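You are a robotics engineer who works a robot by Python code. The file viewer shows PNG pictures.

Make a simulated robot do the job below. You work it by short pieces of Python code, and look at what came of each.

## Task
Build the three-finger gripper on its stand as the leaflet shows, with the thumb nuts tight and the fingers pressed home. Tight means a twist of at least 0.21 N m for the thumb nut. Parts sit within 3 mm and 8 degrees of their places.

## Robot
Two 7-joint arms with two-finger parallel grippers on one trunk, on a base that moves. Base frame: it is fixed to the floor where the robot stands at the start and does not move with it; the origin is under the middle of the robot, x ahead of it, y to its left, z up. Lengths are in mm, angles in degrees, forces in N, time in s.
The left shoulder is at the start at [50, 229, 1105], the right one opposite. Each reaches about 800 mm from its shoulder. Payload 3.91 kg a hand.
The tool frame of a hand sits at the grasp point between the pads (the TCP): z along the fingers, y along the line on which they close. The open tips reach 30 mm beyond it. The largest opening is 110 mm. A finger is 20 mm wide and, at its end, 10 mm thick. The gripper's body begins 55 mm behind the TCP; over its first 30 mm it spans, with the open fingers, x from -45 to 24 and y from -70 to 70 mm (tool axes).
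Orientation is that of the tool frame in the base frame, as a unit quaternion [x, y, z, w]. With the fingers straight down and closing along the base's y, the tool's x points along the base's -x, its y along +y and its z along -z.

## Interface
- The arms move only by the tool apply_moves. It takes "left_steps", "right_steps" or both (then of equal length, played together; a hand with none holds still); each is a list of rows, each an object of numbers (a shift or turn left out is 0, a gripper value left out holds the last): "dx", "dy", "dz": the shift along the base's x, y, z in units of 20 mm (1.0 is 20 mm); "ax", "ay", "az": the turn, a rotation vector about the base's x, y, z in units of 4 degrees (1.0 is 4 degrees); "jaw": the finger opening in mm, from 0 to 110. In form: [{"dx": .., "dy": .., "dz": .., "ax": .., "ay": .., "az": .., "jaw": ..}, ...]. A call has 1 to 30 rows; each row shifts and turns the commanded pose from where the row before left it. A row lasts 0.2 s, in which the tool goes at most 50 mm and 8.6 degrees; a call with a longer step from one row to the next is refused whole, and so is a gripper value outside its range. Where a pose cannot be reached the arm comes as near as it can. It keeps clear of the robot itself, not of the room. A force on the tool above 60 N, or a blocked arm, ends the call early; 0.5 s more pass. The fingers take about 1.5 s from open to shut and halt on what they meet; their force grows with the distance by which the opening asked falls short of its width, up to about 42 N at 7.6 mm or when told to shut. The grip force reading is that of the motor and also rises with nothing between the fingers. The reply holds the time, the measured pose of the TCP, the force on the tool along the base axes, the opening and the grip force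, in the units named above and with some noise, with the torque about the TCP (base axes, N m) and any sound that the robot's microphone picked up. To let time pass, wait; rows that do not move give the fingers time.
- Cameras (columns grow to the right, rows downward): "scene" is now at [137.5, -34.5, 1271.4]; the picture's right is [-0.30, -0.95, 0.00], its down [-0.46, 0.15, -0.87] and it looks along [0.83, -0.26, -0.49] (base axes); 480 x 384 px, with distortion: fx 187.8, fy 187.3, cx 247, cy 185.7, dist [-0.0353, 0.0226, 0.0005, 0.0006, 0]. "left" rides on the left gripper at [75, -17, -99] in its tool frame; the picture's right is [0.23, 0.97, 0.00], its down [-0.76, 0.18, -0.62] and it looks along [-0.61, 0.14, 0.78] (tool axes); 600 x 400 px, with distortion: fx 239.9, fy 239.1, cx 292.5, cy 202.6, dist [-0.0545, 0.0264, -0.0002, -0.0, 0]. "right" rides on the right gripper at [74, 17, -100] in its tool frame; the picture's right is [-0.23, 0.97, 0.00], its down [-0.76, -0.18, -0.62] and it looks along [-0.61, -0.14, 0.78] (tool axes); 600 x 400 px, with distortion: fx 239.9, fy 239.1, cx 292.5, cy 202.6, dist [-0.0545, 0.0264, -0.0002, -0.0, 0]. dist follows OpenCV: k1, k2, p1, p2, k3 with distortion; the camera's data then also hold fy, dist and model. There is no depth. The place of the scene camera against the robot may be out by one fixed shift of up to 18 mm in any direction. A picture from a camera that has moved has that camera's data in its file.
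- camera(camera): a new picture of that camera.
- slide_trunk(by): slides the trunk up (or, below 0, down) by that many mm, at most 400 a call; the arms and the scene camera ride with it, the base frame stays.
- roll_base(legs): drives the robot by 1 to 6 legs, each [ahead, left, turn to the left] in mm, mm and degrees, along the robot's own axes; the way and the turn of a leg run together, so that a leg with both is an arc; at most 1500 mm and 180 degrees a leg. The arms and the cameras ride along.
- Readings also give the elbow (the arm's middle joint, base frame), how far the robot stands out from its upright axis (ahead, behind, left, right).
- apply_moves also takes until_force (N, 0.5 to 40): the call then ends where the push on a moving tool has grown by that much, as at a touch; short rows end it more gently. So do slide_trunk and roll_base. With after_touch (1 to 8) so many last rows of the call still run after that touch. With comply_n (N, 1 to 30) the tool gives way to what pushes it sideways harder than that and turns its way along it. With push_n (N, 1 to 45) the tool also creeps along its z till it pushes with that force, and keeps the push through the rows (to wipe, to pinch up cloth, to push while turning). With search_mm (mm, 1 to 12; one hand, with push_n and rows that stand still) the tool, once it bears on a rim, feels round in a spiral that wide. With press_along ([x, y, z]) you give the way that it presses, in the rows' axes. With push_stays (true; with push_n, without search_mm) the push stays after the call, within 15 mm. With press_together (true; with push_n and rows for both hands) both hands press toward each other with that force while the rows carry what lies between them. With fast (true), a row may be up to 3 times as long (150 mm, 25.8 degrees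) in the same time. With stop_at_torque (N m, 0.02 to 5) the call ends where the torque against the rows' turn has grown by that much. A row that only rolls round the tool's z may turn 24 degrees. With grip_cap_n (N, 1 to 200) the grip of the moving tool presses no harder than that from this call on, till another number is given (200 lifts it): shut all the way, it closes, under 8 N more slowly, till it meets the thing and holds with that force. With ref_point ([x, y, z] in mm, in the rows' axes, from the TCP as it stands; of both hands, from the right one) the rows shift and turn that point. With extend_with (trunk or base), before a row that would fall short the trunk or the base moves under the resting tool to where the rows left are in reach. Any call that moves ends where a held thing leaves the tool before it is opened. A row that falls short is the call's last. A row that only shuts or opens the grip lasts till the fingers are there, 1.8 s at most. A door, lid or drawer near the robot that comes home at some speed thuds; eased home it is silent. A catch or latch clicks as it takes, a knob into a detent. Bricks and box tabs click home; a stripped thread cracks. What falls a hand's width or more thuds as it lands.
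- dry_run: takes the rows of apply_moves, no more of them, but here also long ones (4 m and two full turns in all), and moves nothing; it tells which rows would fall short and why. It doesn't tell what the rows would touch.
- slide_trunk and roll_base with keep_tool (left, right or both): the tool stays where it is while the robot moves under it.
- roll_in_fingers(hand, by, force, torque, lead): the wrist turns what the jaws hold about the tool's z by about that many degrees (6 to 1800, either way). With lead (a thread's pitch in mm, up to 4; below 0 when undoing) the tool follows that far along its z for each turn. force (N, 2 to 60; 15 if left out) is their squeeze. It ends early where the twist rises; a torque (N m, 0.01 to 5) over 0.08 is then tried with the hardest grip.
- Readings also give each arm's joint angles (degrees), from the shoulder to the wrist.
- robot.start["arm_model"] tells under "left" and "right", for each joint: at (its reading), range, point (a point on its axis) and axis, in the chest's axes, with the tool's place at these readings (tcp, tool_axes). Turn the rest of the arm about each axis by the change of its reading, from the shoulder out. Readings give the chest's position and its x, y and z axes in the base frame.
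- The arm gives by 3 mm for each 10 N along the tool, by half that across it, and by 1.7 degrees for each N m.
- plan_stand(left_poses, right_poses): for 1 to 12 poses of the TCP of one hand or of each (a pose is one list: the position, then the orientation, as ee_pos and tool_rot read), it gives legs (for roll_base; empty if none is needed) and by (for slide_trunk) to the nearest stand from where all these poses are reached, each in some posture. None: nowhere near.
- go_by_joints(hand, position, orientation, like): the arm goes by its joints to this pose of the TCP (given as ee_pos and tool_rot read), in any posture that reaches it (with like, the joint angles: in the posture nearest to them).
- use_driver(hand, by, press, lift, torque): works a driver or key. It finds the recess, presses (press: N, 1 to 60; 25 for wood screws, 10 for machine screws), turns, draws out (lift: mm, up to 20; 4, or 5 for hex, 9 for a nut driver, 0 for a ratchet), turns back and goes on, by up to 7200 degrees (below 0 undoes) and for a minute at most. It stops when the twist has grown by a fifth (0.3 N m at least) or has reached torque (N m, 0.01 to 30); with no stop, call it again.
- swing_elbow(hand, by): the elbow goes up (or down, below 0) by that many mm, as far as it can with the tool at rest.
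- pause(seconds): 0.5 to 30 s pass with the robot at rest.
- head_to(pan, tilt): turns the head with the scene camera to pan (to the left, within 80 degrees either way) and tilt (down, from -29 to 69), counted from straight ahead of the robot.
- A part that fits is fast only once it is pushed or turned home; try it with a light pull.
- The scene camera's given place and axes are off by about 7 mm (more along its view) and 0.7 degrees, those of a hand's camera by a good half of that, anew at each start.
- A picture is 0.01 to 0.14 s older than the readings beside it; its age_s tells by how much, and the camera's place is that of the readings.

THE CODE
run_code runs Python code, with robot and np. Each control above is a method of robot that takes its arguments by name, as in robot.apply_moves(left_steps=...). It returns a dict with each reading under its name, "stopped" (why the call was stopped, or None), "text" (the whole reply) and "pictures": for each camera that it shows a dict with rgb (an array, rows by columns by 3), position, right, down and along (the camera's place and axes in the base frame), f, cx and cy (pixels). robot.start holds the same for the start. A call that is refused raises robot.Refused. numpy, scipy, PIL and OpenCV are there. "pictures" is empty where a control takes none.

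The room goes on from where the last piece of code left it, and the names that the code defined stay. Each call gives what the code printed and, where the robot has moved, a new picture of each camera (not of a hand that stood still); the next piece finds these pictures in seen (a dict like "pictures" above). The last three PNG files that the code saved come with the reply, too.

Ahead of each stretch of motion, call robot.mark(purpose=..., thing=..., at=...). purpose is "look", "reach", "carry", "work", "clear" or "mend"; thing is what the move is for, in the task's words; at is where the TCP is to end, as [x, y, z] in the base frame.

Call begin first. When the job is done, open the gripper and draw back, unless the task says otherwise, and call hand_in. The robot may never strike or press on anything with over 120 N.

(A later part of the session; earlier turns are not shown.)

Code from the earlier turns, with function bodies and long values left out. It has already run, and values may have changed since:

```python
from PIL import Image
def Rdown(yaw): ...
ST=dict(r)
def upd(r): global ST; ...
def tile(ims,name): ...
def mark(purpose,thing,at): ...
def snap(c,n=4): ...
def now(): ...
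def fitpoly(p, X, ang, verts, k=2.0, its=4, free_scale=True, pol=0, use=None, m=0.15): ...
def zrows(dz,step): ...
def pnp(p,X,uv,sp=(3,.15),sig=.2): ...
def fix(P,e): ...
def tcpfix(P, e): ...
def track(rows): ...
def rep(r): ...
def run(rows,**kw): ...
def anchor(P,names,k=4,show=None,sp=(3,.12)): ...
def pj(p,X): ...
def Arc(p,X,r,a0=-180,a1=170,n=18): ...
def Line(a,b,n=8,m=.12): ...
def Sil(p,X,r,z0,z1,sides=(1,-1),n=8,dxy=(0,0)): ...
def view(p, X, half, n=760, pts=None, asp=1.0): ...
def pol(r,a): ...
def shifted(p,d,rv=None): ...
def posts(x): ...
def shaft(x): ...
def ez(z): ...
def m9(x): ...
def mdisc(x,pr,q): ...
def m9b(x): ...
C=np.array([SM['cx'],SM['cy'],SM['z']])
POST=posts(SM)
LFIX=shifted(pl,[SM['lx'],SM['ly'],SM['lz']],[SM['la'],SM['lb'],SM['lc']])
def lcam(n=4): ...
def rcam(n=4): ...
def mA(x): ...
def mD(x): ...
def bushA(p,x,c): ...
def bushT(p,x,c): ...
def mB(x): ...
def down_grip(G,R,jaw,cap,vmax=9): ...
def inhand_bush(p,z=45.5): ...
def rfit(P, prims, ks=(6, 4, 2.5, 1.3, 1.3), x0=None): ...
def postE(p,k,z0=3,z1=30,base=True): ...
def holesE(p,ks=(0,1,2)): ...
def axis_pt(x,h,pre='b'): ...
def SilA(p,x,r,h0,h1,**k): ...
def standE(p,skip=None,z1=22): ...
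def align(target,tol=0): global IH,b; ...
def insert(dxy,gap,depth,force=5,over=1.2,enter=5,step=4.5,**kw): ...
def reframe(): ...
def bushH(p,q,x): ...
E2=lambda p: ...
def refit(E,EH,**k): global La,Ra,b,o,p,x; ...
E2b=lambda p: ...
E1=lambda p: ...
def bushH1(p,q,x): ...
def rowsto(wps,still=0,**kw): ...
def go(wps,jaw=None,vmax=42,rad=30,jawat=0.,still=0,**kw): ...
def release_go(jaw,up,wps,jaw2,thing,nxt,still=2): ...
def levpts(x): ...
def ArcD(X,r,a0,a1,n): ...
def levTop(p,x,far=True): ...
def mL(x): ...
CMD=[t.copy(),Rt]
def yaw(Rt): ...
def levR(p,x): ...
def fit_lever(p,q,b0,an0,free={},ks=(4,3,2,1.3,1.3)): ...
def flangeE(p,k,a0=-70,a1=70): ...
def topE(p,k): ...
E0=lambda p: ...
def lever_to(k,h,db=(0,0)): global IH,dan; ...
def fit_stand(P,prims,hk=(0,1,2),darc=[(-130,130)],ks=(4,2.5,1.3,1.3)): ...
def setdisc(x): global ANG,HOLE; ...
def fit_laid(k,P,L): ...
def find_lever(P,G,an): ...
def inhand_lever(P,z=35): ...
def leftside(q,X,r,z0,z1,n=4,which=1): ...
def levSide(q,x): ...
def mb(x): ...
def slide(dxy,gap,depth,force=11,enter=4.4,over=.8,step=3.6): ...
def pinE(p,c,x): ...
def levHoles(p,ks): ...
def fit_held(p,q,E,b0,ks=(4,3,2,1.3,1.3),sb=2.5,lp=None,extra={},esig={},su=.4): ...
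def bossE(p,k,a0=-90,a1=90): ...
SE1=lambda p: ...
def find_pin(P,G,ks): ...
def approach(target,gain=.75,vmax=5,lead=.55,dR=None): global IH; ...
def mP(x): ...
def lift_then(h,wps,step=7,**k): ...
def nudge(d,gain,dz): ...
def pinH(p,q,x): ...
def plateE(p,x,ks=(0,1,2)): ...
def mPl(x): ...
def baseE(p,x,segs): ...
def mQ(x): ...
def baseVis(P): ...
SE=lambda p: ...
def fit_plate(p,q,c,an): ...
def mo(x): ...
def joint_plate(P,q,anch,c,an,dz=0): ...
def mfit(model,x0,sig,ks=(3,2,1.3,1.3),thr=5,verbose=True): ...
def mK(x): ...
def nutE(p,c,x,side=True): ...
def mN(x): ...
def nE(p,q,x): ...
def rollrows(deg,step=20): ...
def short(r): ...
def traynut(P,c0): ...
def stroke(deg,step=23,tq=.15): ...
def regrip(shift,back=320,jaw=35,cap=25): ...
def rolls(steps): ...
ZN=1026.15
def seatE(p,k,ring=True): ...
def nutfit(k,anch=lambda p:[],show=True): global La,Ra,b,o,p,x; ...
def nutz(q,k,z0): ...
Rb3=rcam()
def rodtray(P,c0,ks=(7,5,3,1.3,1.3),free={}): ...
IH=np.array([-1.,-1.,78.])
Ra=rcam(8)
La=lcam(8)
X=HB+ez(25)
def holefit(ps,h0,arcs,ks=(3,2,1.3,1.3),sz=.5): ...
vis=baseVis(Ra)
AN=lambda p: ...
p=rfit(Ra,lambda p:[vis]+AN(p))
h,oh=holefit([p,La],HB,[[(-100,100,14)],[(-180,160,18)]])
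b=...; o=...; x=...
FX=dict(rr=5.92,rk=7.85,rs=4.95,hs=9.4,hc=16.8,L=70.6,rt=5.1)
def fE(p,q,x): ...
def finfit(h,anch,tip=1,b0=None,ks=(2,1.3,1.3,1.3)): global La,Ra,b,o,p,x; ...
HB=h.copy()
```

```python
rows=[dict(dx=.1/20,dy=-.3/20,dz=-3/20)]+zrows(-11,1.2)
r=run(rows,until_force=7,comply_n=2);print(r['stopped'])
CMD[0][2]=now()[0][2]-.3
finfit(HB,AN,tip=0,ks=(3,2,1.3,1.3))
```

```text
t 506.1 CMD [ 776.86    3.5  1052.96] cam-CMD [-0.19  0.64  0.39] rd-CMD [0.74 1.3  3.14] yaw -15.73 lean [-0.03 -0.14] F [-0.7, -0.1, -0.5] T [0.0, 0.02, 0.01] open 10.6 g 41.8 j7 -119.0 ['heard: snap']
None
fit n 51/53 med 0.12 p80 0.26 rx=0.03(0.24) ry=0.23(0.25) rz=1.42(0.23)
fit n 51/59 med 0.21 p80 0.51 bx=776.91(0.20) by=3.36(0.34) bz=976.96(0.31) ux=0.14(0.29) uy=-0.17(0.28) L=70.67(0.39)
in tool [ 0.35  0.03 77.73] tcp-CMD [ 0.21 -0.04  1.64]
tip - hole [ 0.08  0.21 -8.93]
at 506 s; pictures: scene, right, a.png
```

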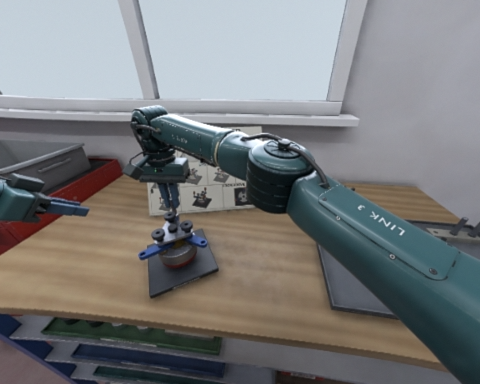

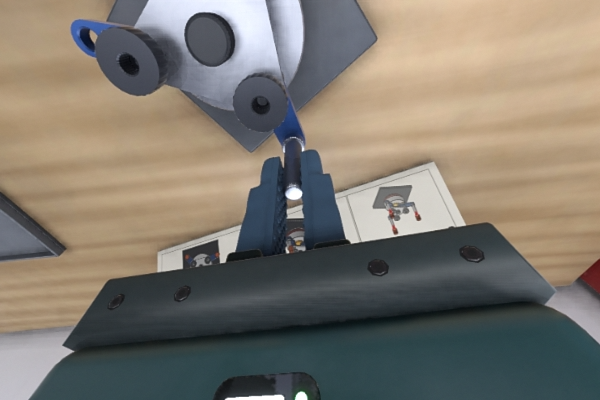

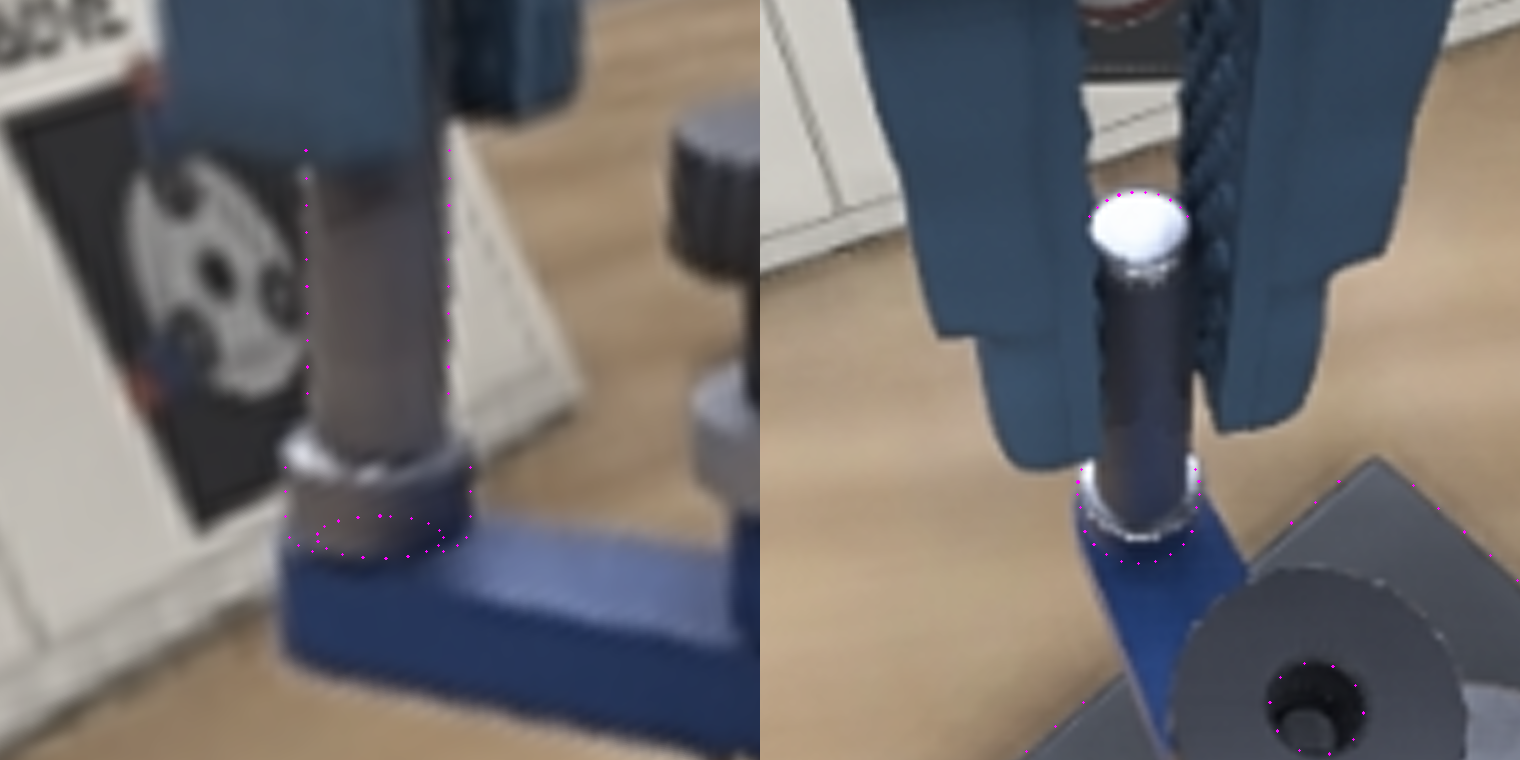

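```python
mark('work','finger',CMD[0]-ez(2))
r=run(zrows(-5.5,1.1),until_force=16);print(r['stopped'])
La=lcam(8);Lp=La
```

```text
t 507.4 CMD [ 776.86    3.5  1047.55] cam-CMD [1.17 1.1  6.81] rd-CMD [0.94 1.1  8.25] yaw -15.68 lean [-0.01  0.04] F [0.0, 0.8, 10.2] T [0.03, 0.17, -0.04] open 10.6 g 41.7 j7 -119.4 
None
at 507 s; pictures: scene
```

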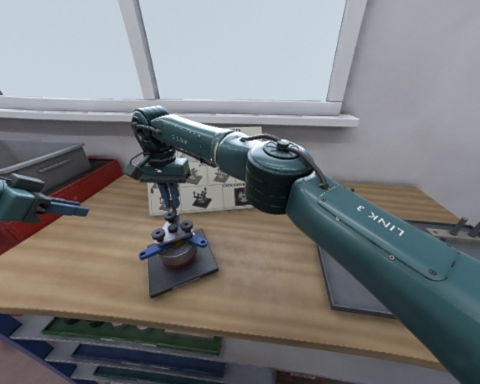

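```python
r=run(zrows(7.2,1.8),until_force=15);print(r['stopped'])
La=lcam(8)
tile([view(Lp,HB+ez(6),20,700,pts=Arc(La,HB,7.85,-80,80,9)[0]),view(La,HB+ez(6),20,700,pts=Arc(La,HB,7.85,-80,80,9)[0])],'a.png')
```

```text
t 508.4 CMD [ 776.86    3.5  1054.75] cam-CMD [1.07 0.42 0.71] rd-CMD [0.54 0.9  1.35] yaw -15.68 lean [ 0.22 -0.  ] F [0.9, 2.9, -3.0] T [0.07, -0.11, -0.05] open 10.6 g 41.9 j7 -118.1 
None
at 508 s; pictures: scene, a.png
```

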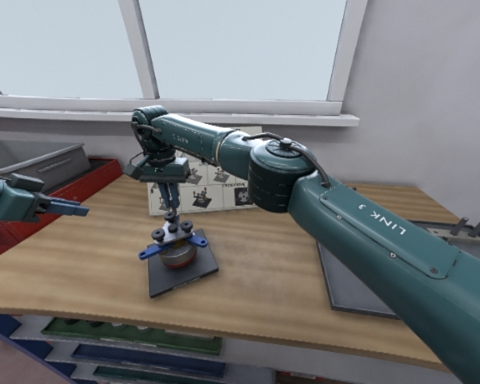

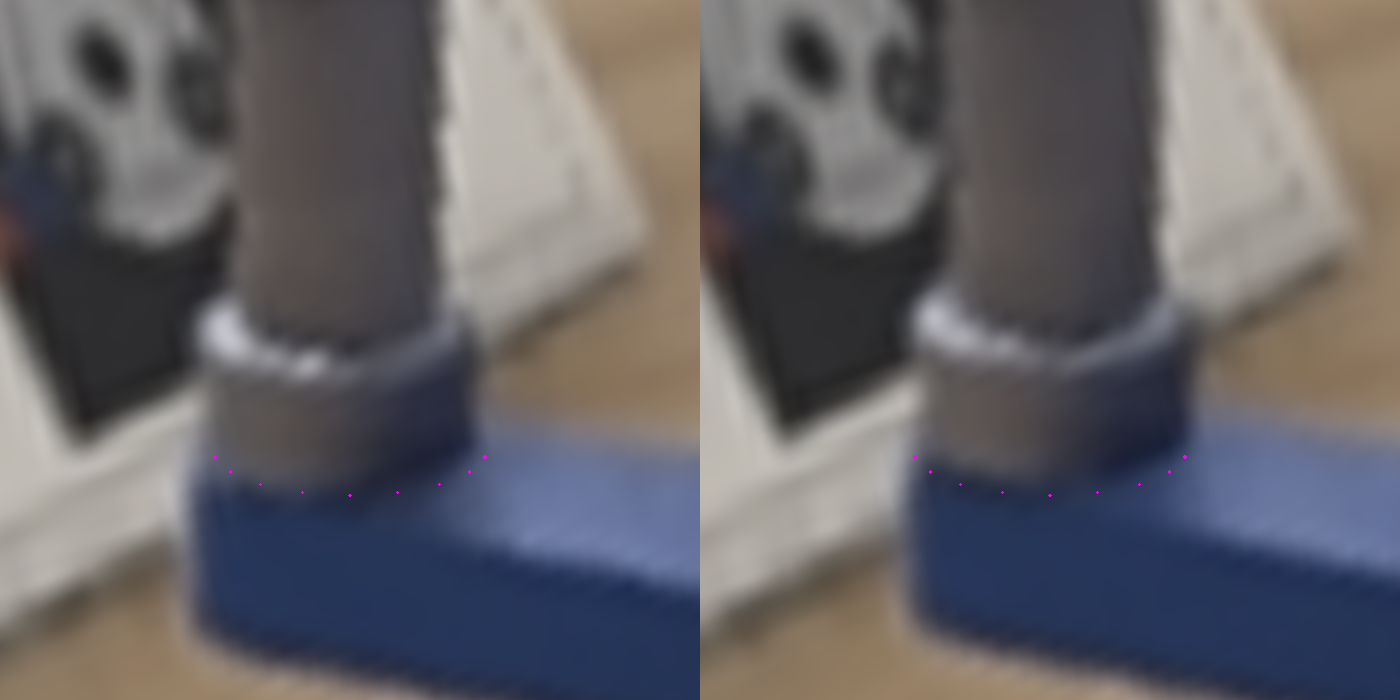

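```python
H=np.array([591.9,-791.3,1022.])
wps=[(np.array([755,-80,1105.]),Rdown(-22)),(np.array([640,-560,1075.]),Rdown(-80)),(H+[0,10,22],Rdown(-106)),(H,Rdown(-108))]
pics=release_go(24,42,wps,24,'finger','finger')
Ra=rcam(8);print(ST['right_joint angles'])
x1,o1=rodtray(Ra,H,ks=(5,3,2,1.3,1.3))
tile([view(pics[1],HB+ez(30),50,600),view(pics[0],HB+ez(30),70,600),view(Ra,np.r_[H[:2],950],40,600,pts=o1[0][1])],'a.png')
```

```text
t 509.8 CMD [ 776.86    3.5  1096.75] cam-CMD [1.06 0.71 2.14] rd-CMD [2.04 0.7  3.05] yaw -15.67 lean [ 0.15 -0.02] F [1.0, -0.6, 0.7] T [0.0, 0.03, 0.02] open 23.9 g 0.1 j7 -125.9 
t 514.9 CMD [ 591.9 -791.3 1022. ] cam-CMD [ 0.14 -1.34 -0.39] rd-CMD [-0.1 -0.7 -1.1] yaw -108.61 lean [-0.3   0.09] F [0.28, 0.26, -0.34] T [0.02, 0.01, 0.0] open 23.9 g 0.0 j7 -107.3 
[94.4, 77.9, -83.9, 39.9, -97.6, 97.7, -107.3]
fit n 35/36 med 0.17 p80 0.34 bx=592.02(0.22) by=-790.19(0.36) rr=6.03(0.09) rk=7.41(0.37) zc=921.14(1.62) zt=978.55(0.67)
at 515 s; pictures: scene, right, a.png
```

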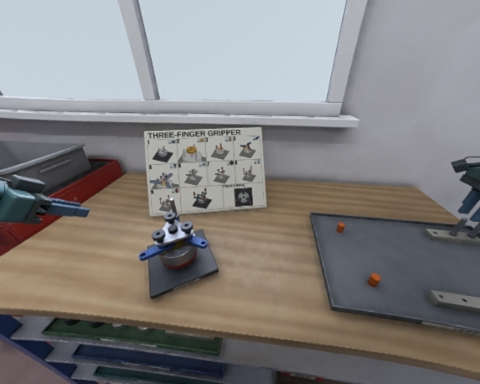

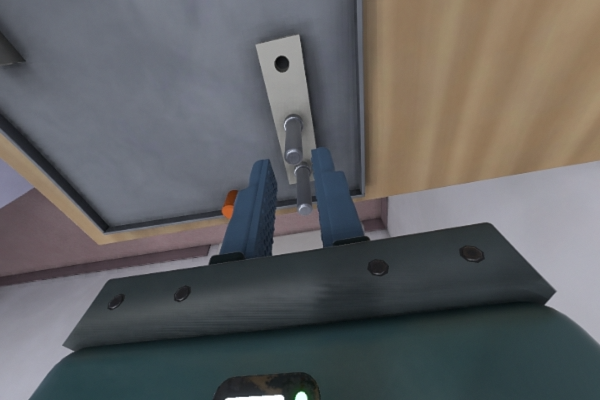

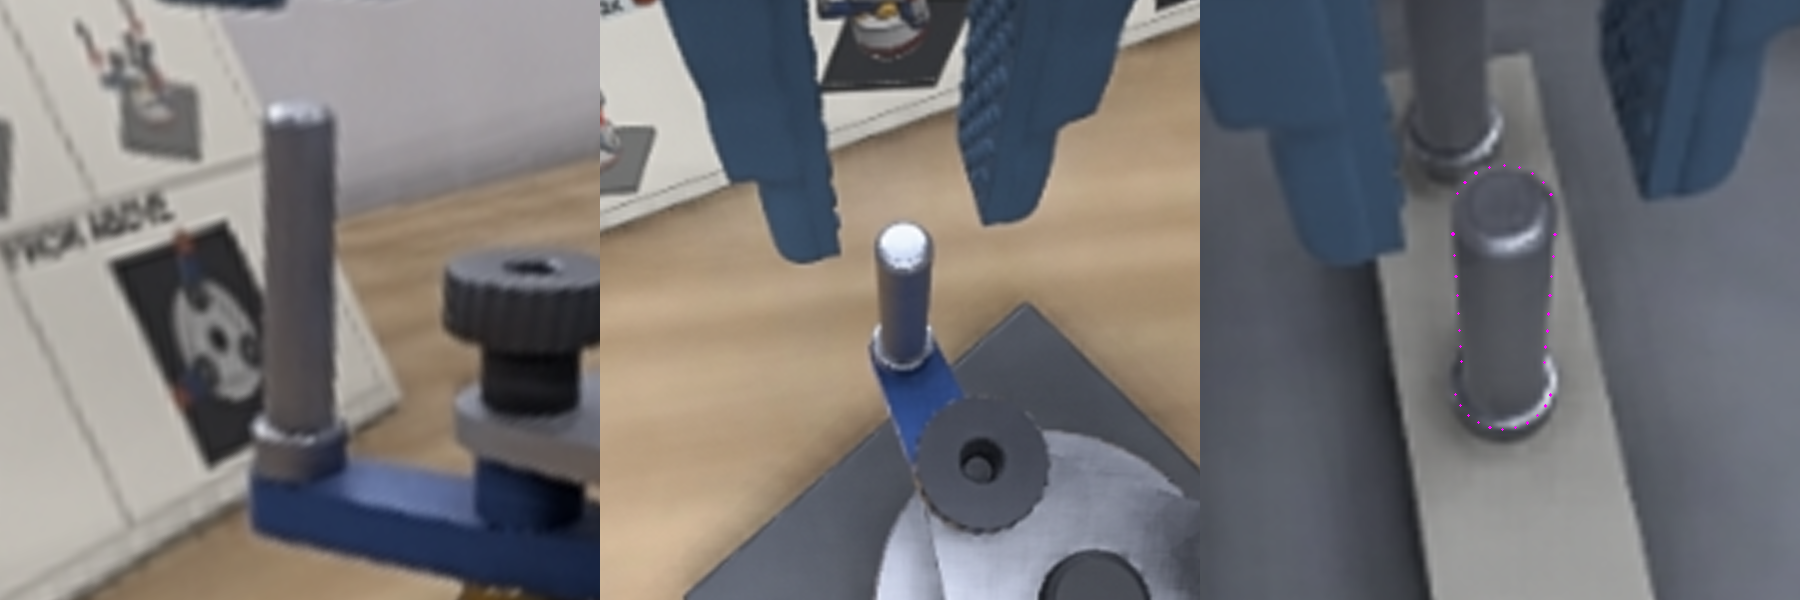

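```python
Lold=lcam(8);HL=np.array([659.4,63.3,985.9]);HR=np.array([664.7,-69.6,985.9])
for sh in ([-55,15,0],[-70,20,0],[-85,20,0]):
    q=shifted(Lold,sh);print(sh,[pj(q,np.array([X_+[-14,0,z]]))[0].round() for X_ in (HL,HR,HB) for z in(-8,60,90)])
rowsL=[dict(dx=-70/20*w,dy=20/20*w) for w in(.15,.35,.35,.15)]
print(robot.dry_run(left_steps=rowsL)['text'])
Image.fromarray(Lold['rgb']).resize((1200,800),Image.BICUBIC).save('a.png')
print(LFIX)
```

```text
[-55, 15, 0] [array([90., 48.]), array([ 69., 130.]), array([ 59., 169.]), array([52., 88.]), array([ 37., 146.]), array([ 29., 173.]), array([182., 124.]), array([172., 173.]), array([167., 196.])]
[-70, 20, 0] [array([110.,  63.]), array([ 91., 139.]), array([ 82., 174.]), array([69., 96.]), array([ 55., 152.]), array([ 48., 177.]), array([190., 129.]), array([180., 176.]), array([176., 198.])]
[-85, 20, 0] [array([129.,  74.]), array([112., 146.]), array([104., 179.]), array([ 85., 103.]), array([ 72., 156.]), array([ 66., 180.]), array([199., 133.]), array([190., 179.]), array([186., 200.])]
every row is in reach
{'position': array([ 653.46,  287.51, 1095.75]), 'right': array([ 0.53,  0.84, -0.14]), 'down': array([0.17, 0.05, 0.98]), 'along': array([ 0.83, -0.55, -0.11]), 'f': 239.9, 'cx': 292.5, 'cy': 202.6, 'fy': 239.1, 'dist': array([-0.05,  0.03, -0.  , -0.  ,  0.  ]), 'model': 'radial', 'age_s': 0.086, 'rgb': array([[[120, 122, 134],
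        [119, 122, 133],
        [119, 121, 132],
        ...,
        [188, 165, 146],
        [188, 165, 146],
        [187, 165, 146]],

       [[119, 122, 134],
        [119, 122, 134],
        [119, 122, 133],
        ...,
        [187, 165, 146],
        [186, 164, 145],
        [186, 164, 145]],

       [[120, 122, 134],
        [120, 123, 135],
        [120, 122, 134],
        ...,
        [186, 164, 145],
        [186, 163, 144],
        [186, 163, 144]],

       ...,

       [[ 36,  40,  41],
        [ 36,  41,  42],
        [ 36,  42,  42],
        ...,
        [227, 231, 234],
        [227, 232, 235],
        [227, 231, 234]],

       [[ 37,  41,  42],
        [ 36,  42,  42],
        [ 37,  42,  42],
        ...,
        [227, 231, 235],
        [227, 231, 235],
        [227, 231, 235]],

       [[ 36,  41,  42],
        [ 38,  42,  42],
        [ 37,  42,  43],
        ...,
        [227, 231, 235],
        [227, 231, 235],
        [227, 230, 235]]], shape=(400, 600, 3), dtype=uint8), 'tcp': {'left': (array([ 752.4,  218.4, 1076.9]), Rotation.from_matrix(array([[-0.51,  0.66,  0.55],
                            [ 0.48,  0.75, -0.46],
                            [-0.71,  0.03, -0.7 ]]))), 'right': (array([ 699.9,    0.3, 1068.4]), Rotation.from_matrix(array([[-0.97, -0.23,  0.01],
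                            [-0.23,  0.97,  0.  ],
                            [-0.01,  0.  , -1.  ]])))}, 'cam': 'left', 'open': {'left': 29.9, 'right': 49.7}, 'raw': {'position': array([ 647.6,  286.5, 1092.8]), 'right': array([ 0.53,  0.84, -0.14]), 'down': array([0.17, 0.05, 0.98]), 'along': array([ 0.83, -0.54, -0.12]), 'f': 239.9, 'cx': 292.5, 'cy': 202.6, 'fy': 239.1, 'dist': array([-0.05,  0.03, -0.  , -0.  ,  0.  ]), 'model': 'radial', 'age_s': 0.086, 'rgb': array([[[120, 122, 134],
        [119, 122, 133],
        [119, 121, 132],
        ...,
        [188, 165, 146],
        [188, 165, 146],
        [187, 165, 146]],

       [[119, 122, 134],
        [119, 122, 134],
        [119, 122, 133],
        ...,
        [187, 165, 146],
        [186, 164, 145],
        [186, 164, 145]],

       [[120, 122, 134],
        [120, 123, 135],
        [120, 122, 134],
        ...,
        [186, 164, 145],
        [186, 163, 144],
        [186, 163, 144]],

       ...,

       [[ 36,  40,  41],
        [ 36,  41,  42],
        [ 36,  42,  42],
        ...,
        [227, 231, 234],
        [227, 232, 235],
        [227, 231, 234]],

       [[ 37,  41,  42],
        [ 36,  42,  42],
        [ 37,  42,  42],
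        ...,
        [227, 231, 235],
        [227, 231, 235],
        [227, 231, 235]],

       [[ 36,  41,  42],
        [ 38,  42,  42],
        [ 37,  42,  43],
        ...,
        [227, 231, 235],
        [227, 231, 235],
        [227, 230, 235]]], shape=(400, 600, 3), dtype=uint8), 'tcp': {'left': (array([ 752.4,  218.4, 1076.9]), Rotation.from_matrix(array([[-0.51,  0.66,  0.55],
                            [ 0.48,  0.75, -0.46],
                            [-0.71,  0.03, -0.7 ]]))), 'right': (array([ 699.9,    0.3, 1068.4]), Rotation.from_matrix(array([[-0.97, -0.23,  0.01],
                            [-0.23,  0.97,  0.  ],
                            [-0.01,  0.  , -1.  ]])))}, 'cam': 'left', 'open': {'left': 29.9, 'right': 49.7}, '_f': array([[[122.27, 121.36, 134.75],
        [118.27, 123.11, 132.28],
        [119.94, 119.78, 131.22],
        ...,
        [187.77, 163.35, 144.94],
        [190.76, 166.14, 146.98],
        [186.4 , 165.32, 146.4 ]],

       [[117.68, 122.72, 133.98],
        [119.02, 120.9 , 134.46],
        [117.68, 122.51, 131.97],
        ...,
        [188.08, 167.11, 146.93],
        [183.87, 163.06, 144.38],
        [186.01, 164.2 , 145.02]],

       [[120.62, 119.69, 131.76],
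        [120.45, 125.44, 137.02],
        [120.63, 121.64, 133.95],
        ...,
        [184.74, 163.83, 145.59],
        [187.25, 162.31, 143.13],
        [186.83, 163.56, 144.69]],

       ...,

       [[ 34.48,  38.03,  38.81],
        [ 37.44,  40.24,  43.15],
        [ 33.08,  42.54,  40.42],
        ...,
        [226.13, 229.25, 232.12],
        [227.32, 234.06, 236.42],
        [226.66, 228.73, 231.67]],

       [[ 40.56,  40.89,  42.85],
        [ 32.47,  43.14,  41.79],
        [ 40.02,  41.53,  42.03],
        ...,
        [226.8 , 231.06, 235.82],
        [227.04, 230.07, 234.6 ],
        [227.03, 232.32, 235.95]],

       [[ 31.23,  40.07,  41.87],
        [ 42.73,  41.91,  41.51],
        [ 34.61,  42.8 ,  44.05],
        ...,
        [226.41, 230.09, 234.46],
        [227.18, 232.36, 235.24],
        [226.88, 227.64, 234.51]]], shape=(400, 600, 3))}}
at 515 s; pictures: scene, a.png
```

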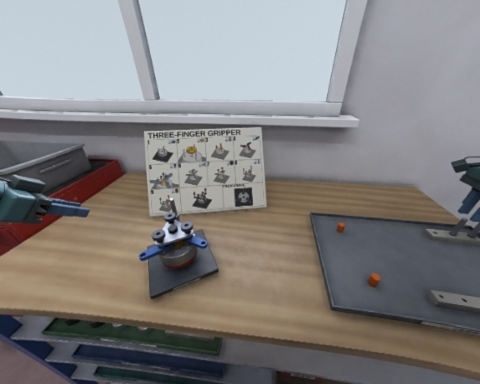

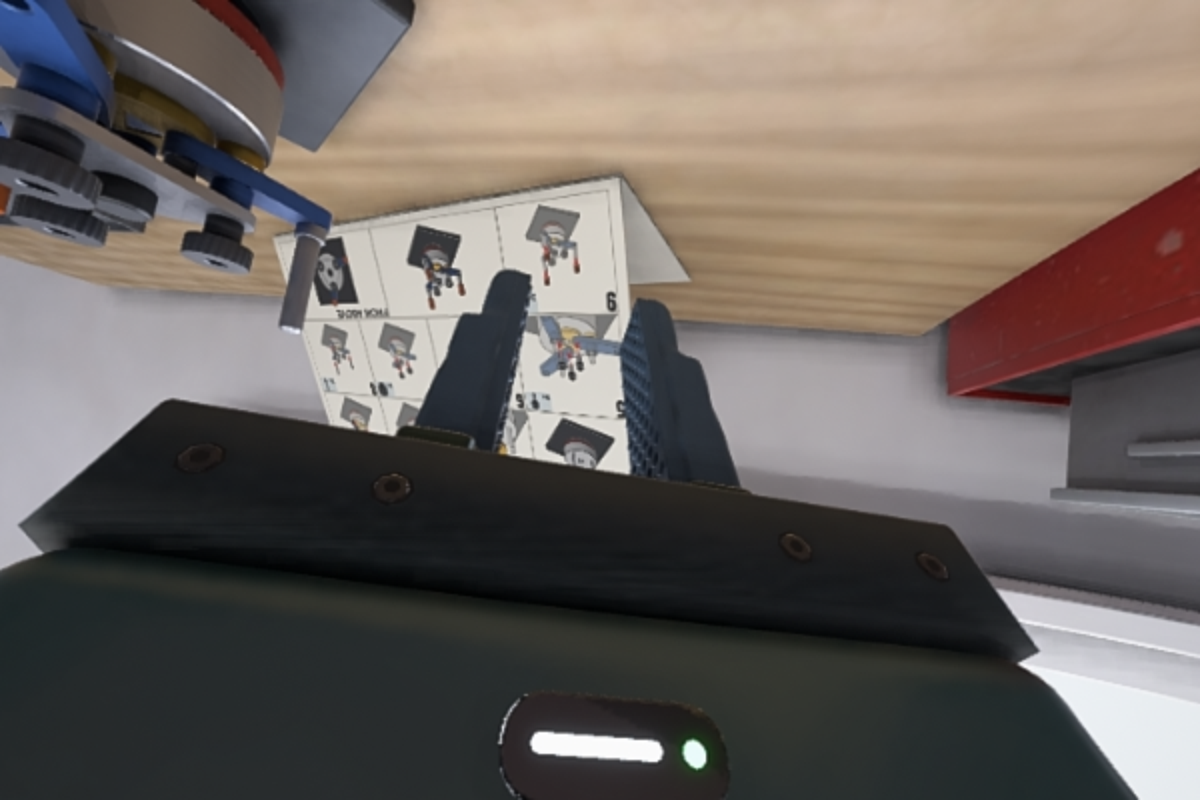

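```python
LF0={k:np.array(LFIX[k]).copy() for k in('position','right','down','along')}
robot.mark(purpose='look',thing='finger holes of the front levers',at=[687.,239.,1077.])
r=upd(robot.apply_moves(left_steps=[dict(dx=-65/20*w,dy=20/20*w) for w in(.15,.35,.35,.15)]+[dict(dz=0.)]))
print(r['left_ee_pos'],r['left_tool_rot'],r['stopped'])
Ln=snap('left',8)
print(Ln['position'],LF0['position']+[-65,20,0],Ln['along'],LF0['along'])
Lq=dict(Ln);Lq.update(LF0);Lq['position']=LF0['position']+[-65,20,0]
def standL(q,new=True):
    E=[]
    c=POST[0]+ez(0);E+=[Sil(q,c,7.8,1007,1012,n=4),Arc(q,c+ez(1004.5),7.8,-60,60,7),Sil(q,c,13.7,1018,1024.5,n=4,sides=(1,-1))]
    c=POST[1]+ez(0);E+=[Arc(q,c+ez(1004.5),7.8,-60,60,7)]+([Sil(q,c,7.8,1006,1011,n=4)] if new else [])
    c=HB*[1,1,0];E+=[Sil(q,c,5.92,1000,1042,n=8),Arc(q,c+ez(1047.0),5.1,120,240,5)]
    return E
pts=lambda E:np.concatenate([a for a,b in E])
tile([view(Lold,C+[25,10,35],75,900,pts=pts(standL(Lold))),view(Lq,C+[15,10,35],85,900,pts=pts(standL(Lq)))],'a.png')
```

```text
[685.9, 238.1, 1075.5] [0.332, 0.861, -0.126, 0.364] None
[ 583.9  305.5 1090.7] [ 588.46  307.51 1095.75] [ 0.83 -0.54 -0.11] [ 0.83 -0.55 -0.11]
at 516 s; pictures: scene, left, a.png
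```

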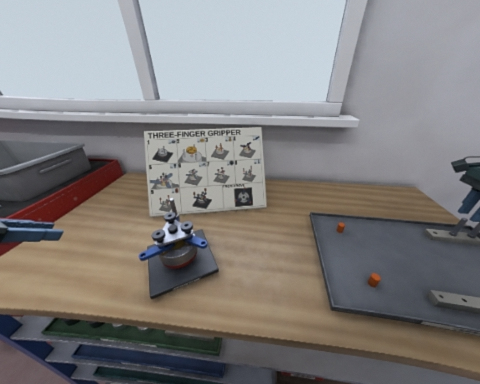

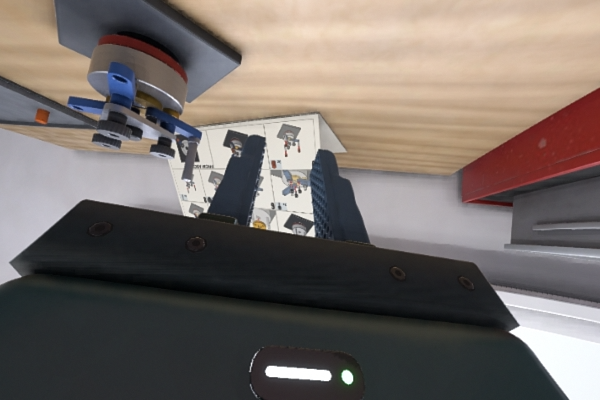

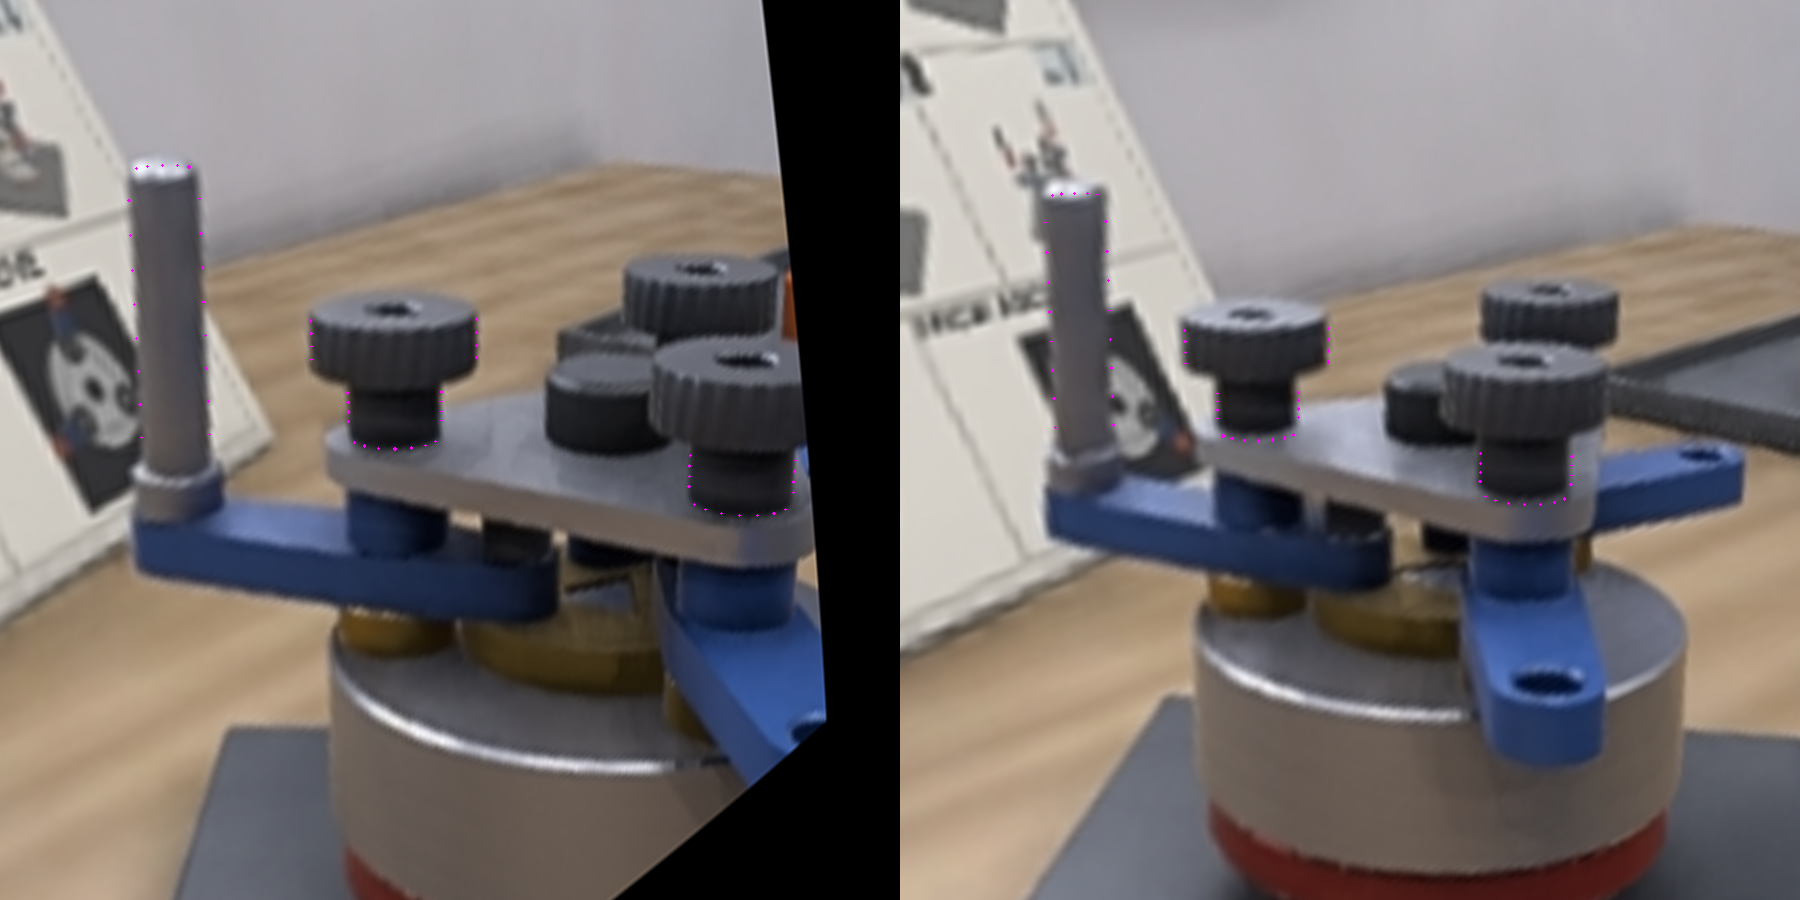

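```python
def standL(q,x):
    E=[]
    for k in range(3): E+=[Sil(q,POST[k],13.7,1018.5,1024,n=4),Arc(q,POST[k]+ez(ZN),13.3,125,235,7)] if k!=1 else [Sil(q,POST[k],13.7,1018.5,1024,n=4)]
    for k in(0,1): E+=[Sil(q,POST[k],7.8,1006.5,1011,n=3),Arc(q,POST[k]+ez(1004.45),7.8,-60,60,7)]
    E+=[Sil(q,C,x['rH'],940,960,n=6)]
    return E
def m(x):
    q=shifted(Lq,[x['px'],x['py'],x['pz']],[x['ra'],x['rb'],x['rc']]);return [(q,standL(q,x))]
x,o=mfit(m,dict(px=0,py=0,pz=-1,ra=0,rb=0,rc=0,rH=47.5),dict(px=1.5,py=1.5,pz=1.5,ra=.15,rb=.15,rc=.15,rH=1),ks=(2,1.3,1.3,1.3));print(x)
q=o[0][0];LFIX={k:np.array(q[k]).copy() for k in('position','right','down','along')};La=lcam(8)
# holes in the earlier right pictures
vis=baseVis(Rb3);p3=rfit(Rb3,lambda p:[vis]+seatE(p,0,False)+seatE(p,2,False))
hR,ohR=holefit([p3,La],HR,[[(-180,160,18)],[(-180,160,18)]])
hL,ohL=holefit([La],HL,[[(-180,160,18)]],sz=.1)
tile([view(La,C+[0,10,35],70,900,pts=np.r_[o[0][1],ohR[1][1],ohL[0][1]]),view(p3,hR,30,600,pts=ohR[0][1])],'a.png')
```

```text
fit n 72/76 med 0.19 p80 0.38 px=-0.49(0.64) py=-0.86(0.81) pz=-1.19(0.73) rH=47.96(0.21)
{'px': np.float64(-0.4851171988830476), 'py': np.float64(-0.8601516526369388), 'pz': np.float64(-1.1900672765551157), 'ra': np.float64(0.05598177540072435), 'rb': np.float64(-0.03506319357253328), 'rc': np.float64(0.03837939342470873), 'rH': np.float64(47.959788658542095)}
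fit n 46/47 med 0.13 p80 0.35 rx=0.62(0.18) ry=0.17(0.19) rz=0.21(0.29)
fit n 29/36 med 0.28 p80 0.43 bx=664.18(0.13) by=-67.97(0.12) bz=985.96(0.24) rh=5.54(0.07)
fit n 18/18 med 0.18 p80 0.32 bx=658.59(0.18) by=64.29(0.40) bz=985.89(0.10) rh=5.04(0.13)
at 516 s; pictures: a.png
```

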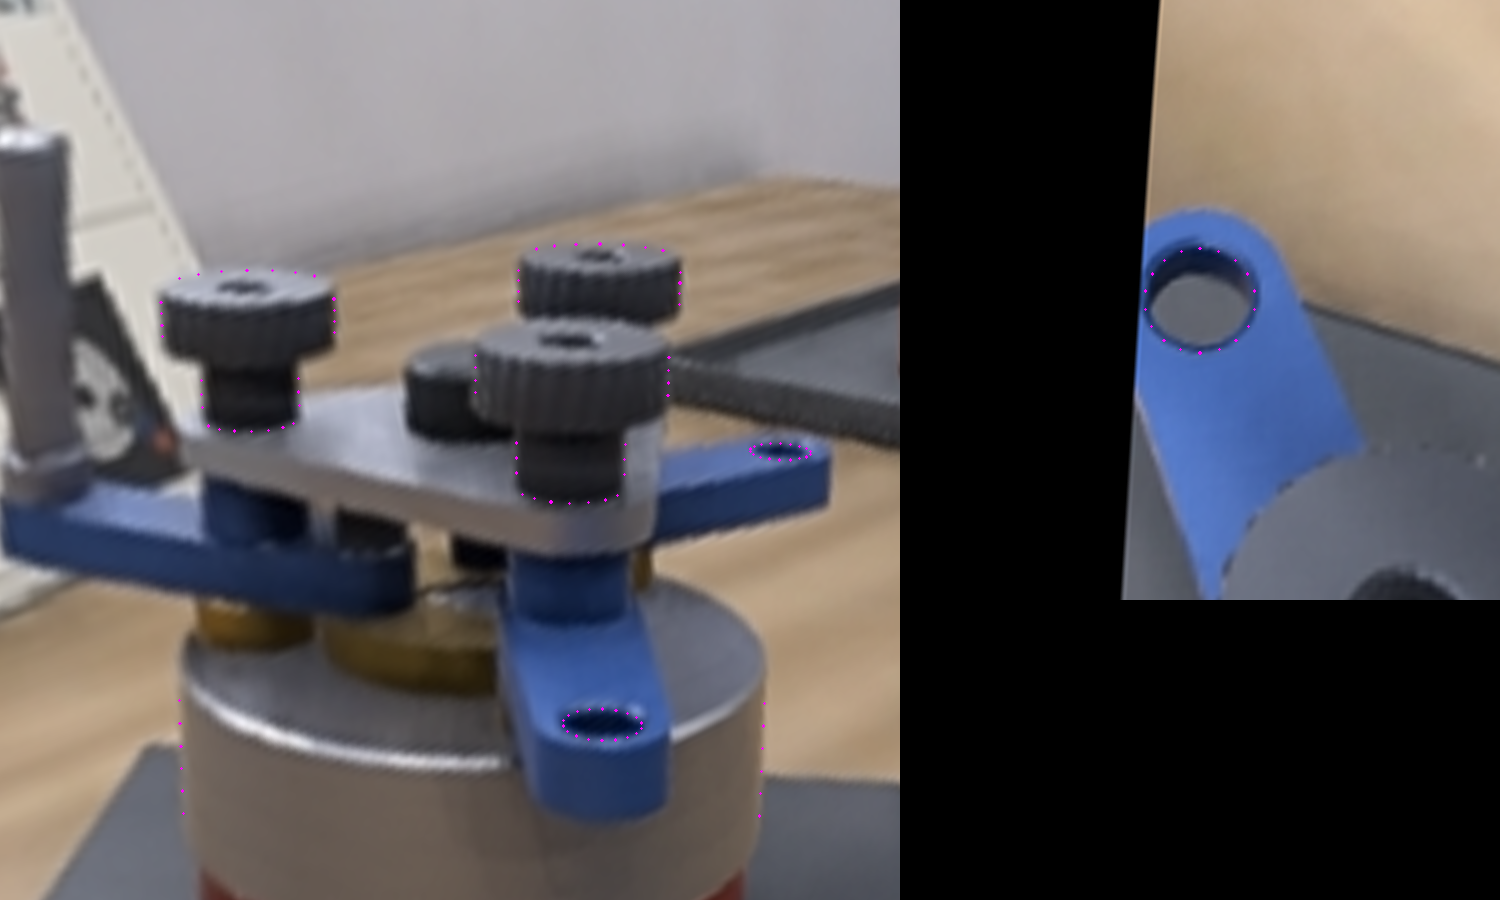

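```python
HL=hL.copy();HR=hR.copy()
G=np.array([592.0,-790.5,986.5]);mark('reach','finger',G)
ok=down_grip(G,Rdown(-108),22,200);assert ok and 9.5<ST['right_opening']<12
IH=np.array([0.,-.3,77.7]);Rw=Rdown(-15);T=HL+ez(14)-Rw.apply(IH)
mark('carry','finger',T-ez(23))
lift_then(24,[(CMD[0]+[3,25,80],Rdown(-103)),(np.array([628,-20,1112.]),Rdown(-24)),(T+ez(22),Rdown(-16)),(T,Rw)],step=6,rad=40,still=2)
AN=lambda p:seatE(p,2,False)+seatE(p,1,False)
finfit(HL,AN,ks=(4,3,2,1.3,1.3))
```

```text
t 518.3 CMD [ 592.  -790.5  986.5] cam-CMD [-2.4  -0.62  1.45] rd-CMD [-2.   0.4  2.1] yaw -108.69 lean [-0.34  0.08] F [0.6, -0.3, 0.2] T [0.0, 0.01, -0.03] open 22.2 g 0.0 j7 -105.9 
t 518.9 CMD [ 592.  -790.5  986.5] cam-CMD [-1.92 -0.66  1.21] rd-CMD [-1.5  0.3  1.9] yaw -108.67 lean [-0.24  0.06] F [0.48, 0.34, -0.38] T [-0.01, -0.07, 0.01] open 10.9 g 42.2 j7 -105.9 
t 525.0 CMD [ 658.67   64.58 1077.59] cam-CMD [-0.66  0.06  0.42] rd-CMD [-1.47 -0.58  0.71] yaw -15.90 lean [-0.   -0.02] F [0.24, 0.13, -0.95] T [0.01, 0.03, 0.01] open 10.8 g 42.7 j7 -89.9 
fit n 22/32 med 0.10 p80 0.20 rx=-0.90(0.80) ry=-1.02(1.00) rz=-0.15(0.99)
fit n 68/72 med 0.22 p80 0.52 bx=657.80(0.13) by=63.32(0.22) bz=999.70(0.17) ux=-0.34(0.23) uy=-0.08(0.25) L=70.15(0.35)
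in tool [ 0.05 -0.15 77.81] tcp-CMD [-0.84 -1.08 -0.08]
tip - hole [-0.79 -0.97 13.81]
at 525 s; pictures: scene, right, a.png
```

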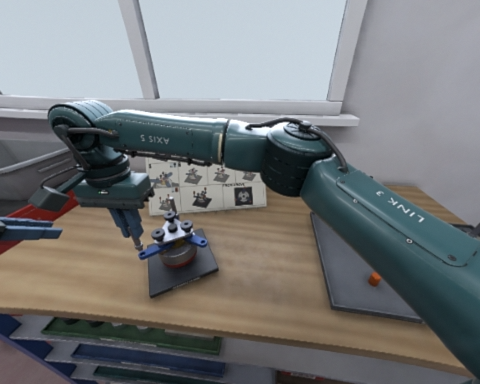

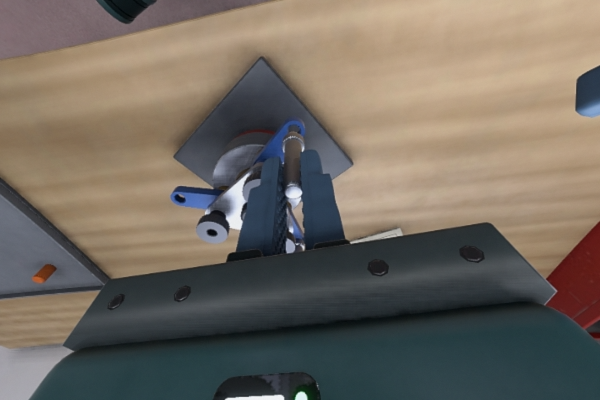

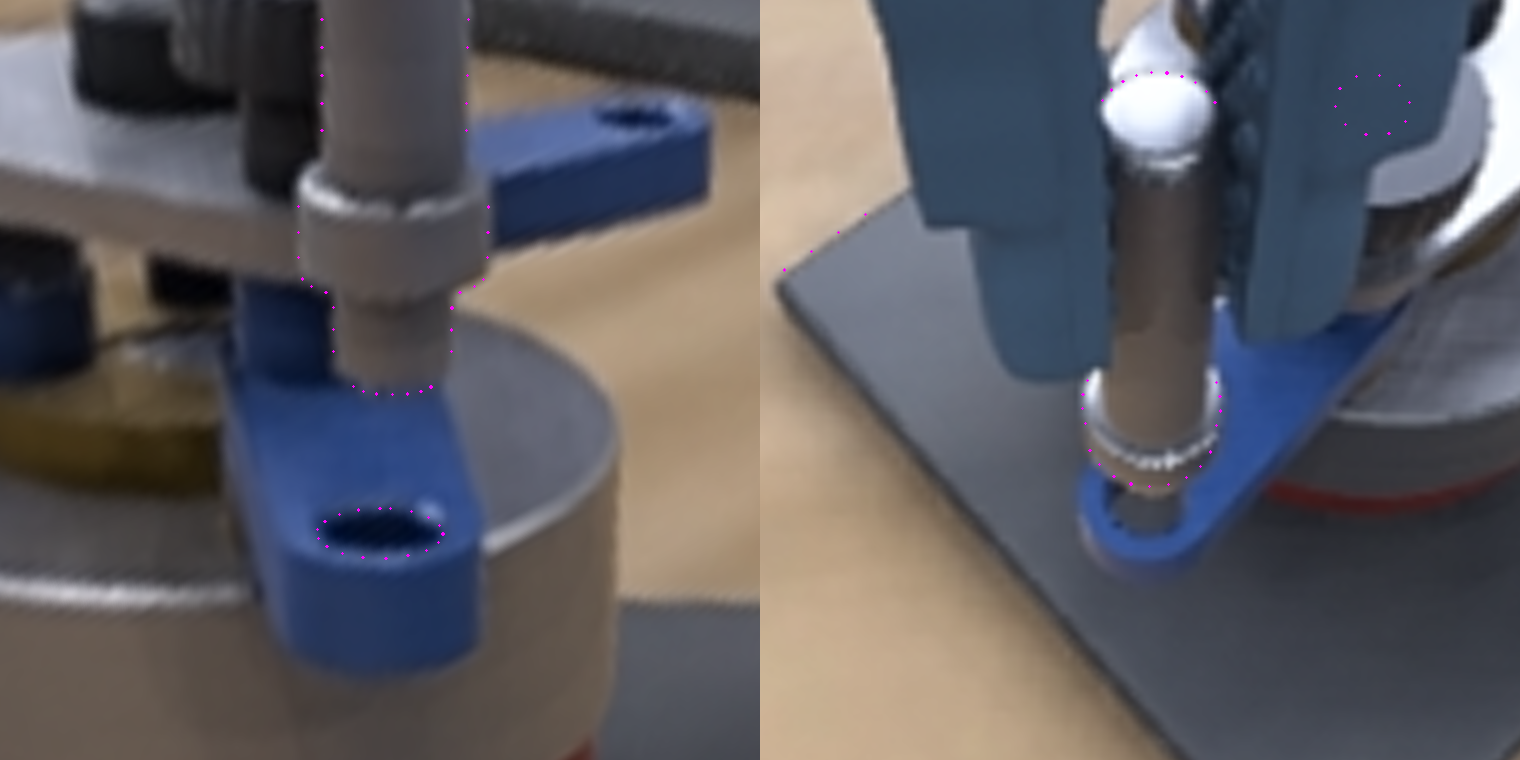

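```python
AN=lambda p:seatE(p,2,True)+[Arc(p,HR,5.5,n=12,a1=150),Arc(p,C,47,-45,25,10)]
finfit(HL,AN,ks=(3,2,1.3,1.3))
h,oh=holefit([p,La],HL,[[(-100,100,14)],[(-180,160,18)]],sz=.3);print(b-h)
tile([view(La,h+ez(14),32,700,pts=np.r_[o[1][1],oh[1][1]]),view(p,C+[-30,0,20],90,900,pts=np.r_[o[0][1],p['pts'],oh[0][1]])],'a.png')
```

```text
fit n 47/54 med 0.13 p80 0.32 rx=-0.43(0.54) ry=-1.51(0.61) rz=-0.85(0.54)
fit n 68/72 med 0.20 p80 0.42 bx=657.89(0.12) by=63.04(0.19) bz=999.56(0.18) ux=-0.33(0.23) uy=-0.09(0.23) L=70.19(0.35)
in tool [ 0.51 -0.07 77.25] tcp-CMD [-0.36 -1.58 -0.78]
tip - hole [-0.7  -1.25 13.67]
fit n 32/32 med 0.21 p80 0.52 bx=658.38(0.17) by=63.77(0.17) bz=985.80(0.17) rh=5.19(0.11)
[-0.5  -0.72 13.76]
at 525 s; pictures: a.png
```

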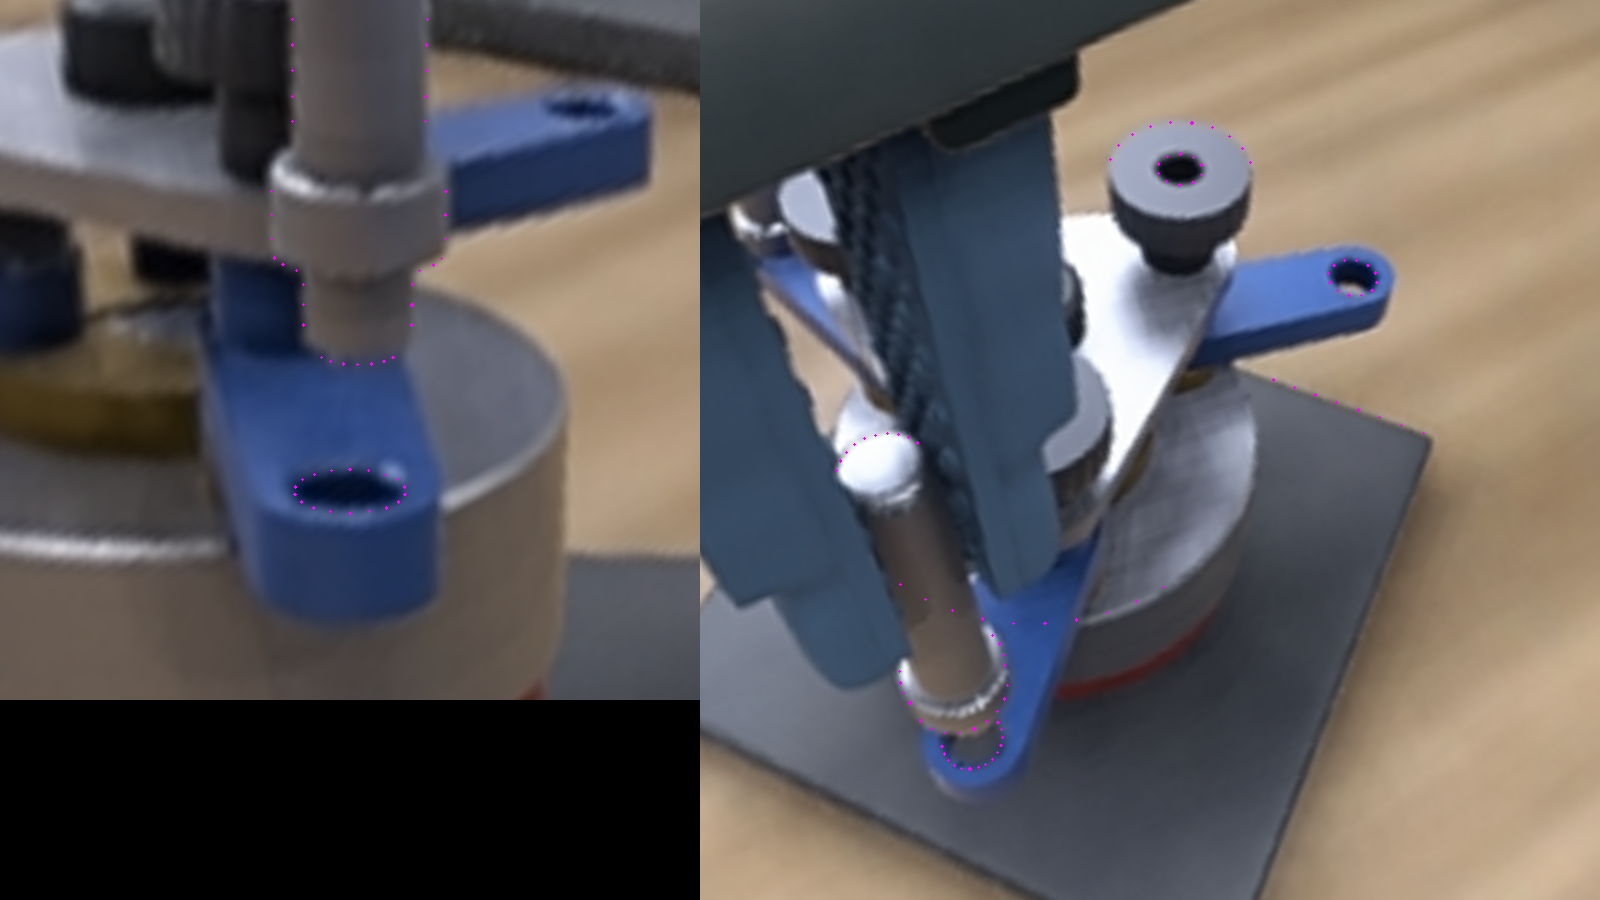

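```python
HL=h.copy()
AN=lambda p:seatE(p,2,True)+[Arc(p,HR,5.5,n=12,a1=150),Arc(p,C,47,18,70,10),Arc(p,HL,5.2,-70,70,8)]
approach(HL+ez(3),vmax=4.5)
finfit(HL,AN)
```

```text
t 526.2 CMD [ 658.81   63.73 1066.05] cam-CMD [-2.36  0.47  0.41] rd-CMD [-0.41  0.47  0.75] yaw -15.93 lean [ 0.04 -0.02] F [1.1, -0.8, -0.3] T [0.03, 0.0, 0.0] open 10.8 g 41.7 j7 -89.4 
fit n 52/62 med 0.20 p80 0.41 rx=-1.88(0.39) ry=-0.07(0.38) rz=-0.75(0.38)
fit n 68/72 med 0.20 p80 0.40 bx=656.84(0.12) by=63.32(0.19) bz=987.66(0.17) ux=-0.36(0.23) uy=-0.04(0.23) L=70.12(0.35)
in tool [ 0.19 -0.14 77.72] tcp-CMD [-1.84 -0.22 -0.67]
tip - hole [-1.54 -0.44  1.86]
at 526 s; pictures: scene, right, a.png
```

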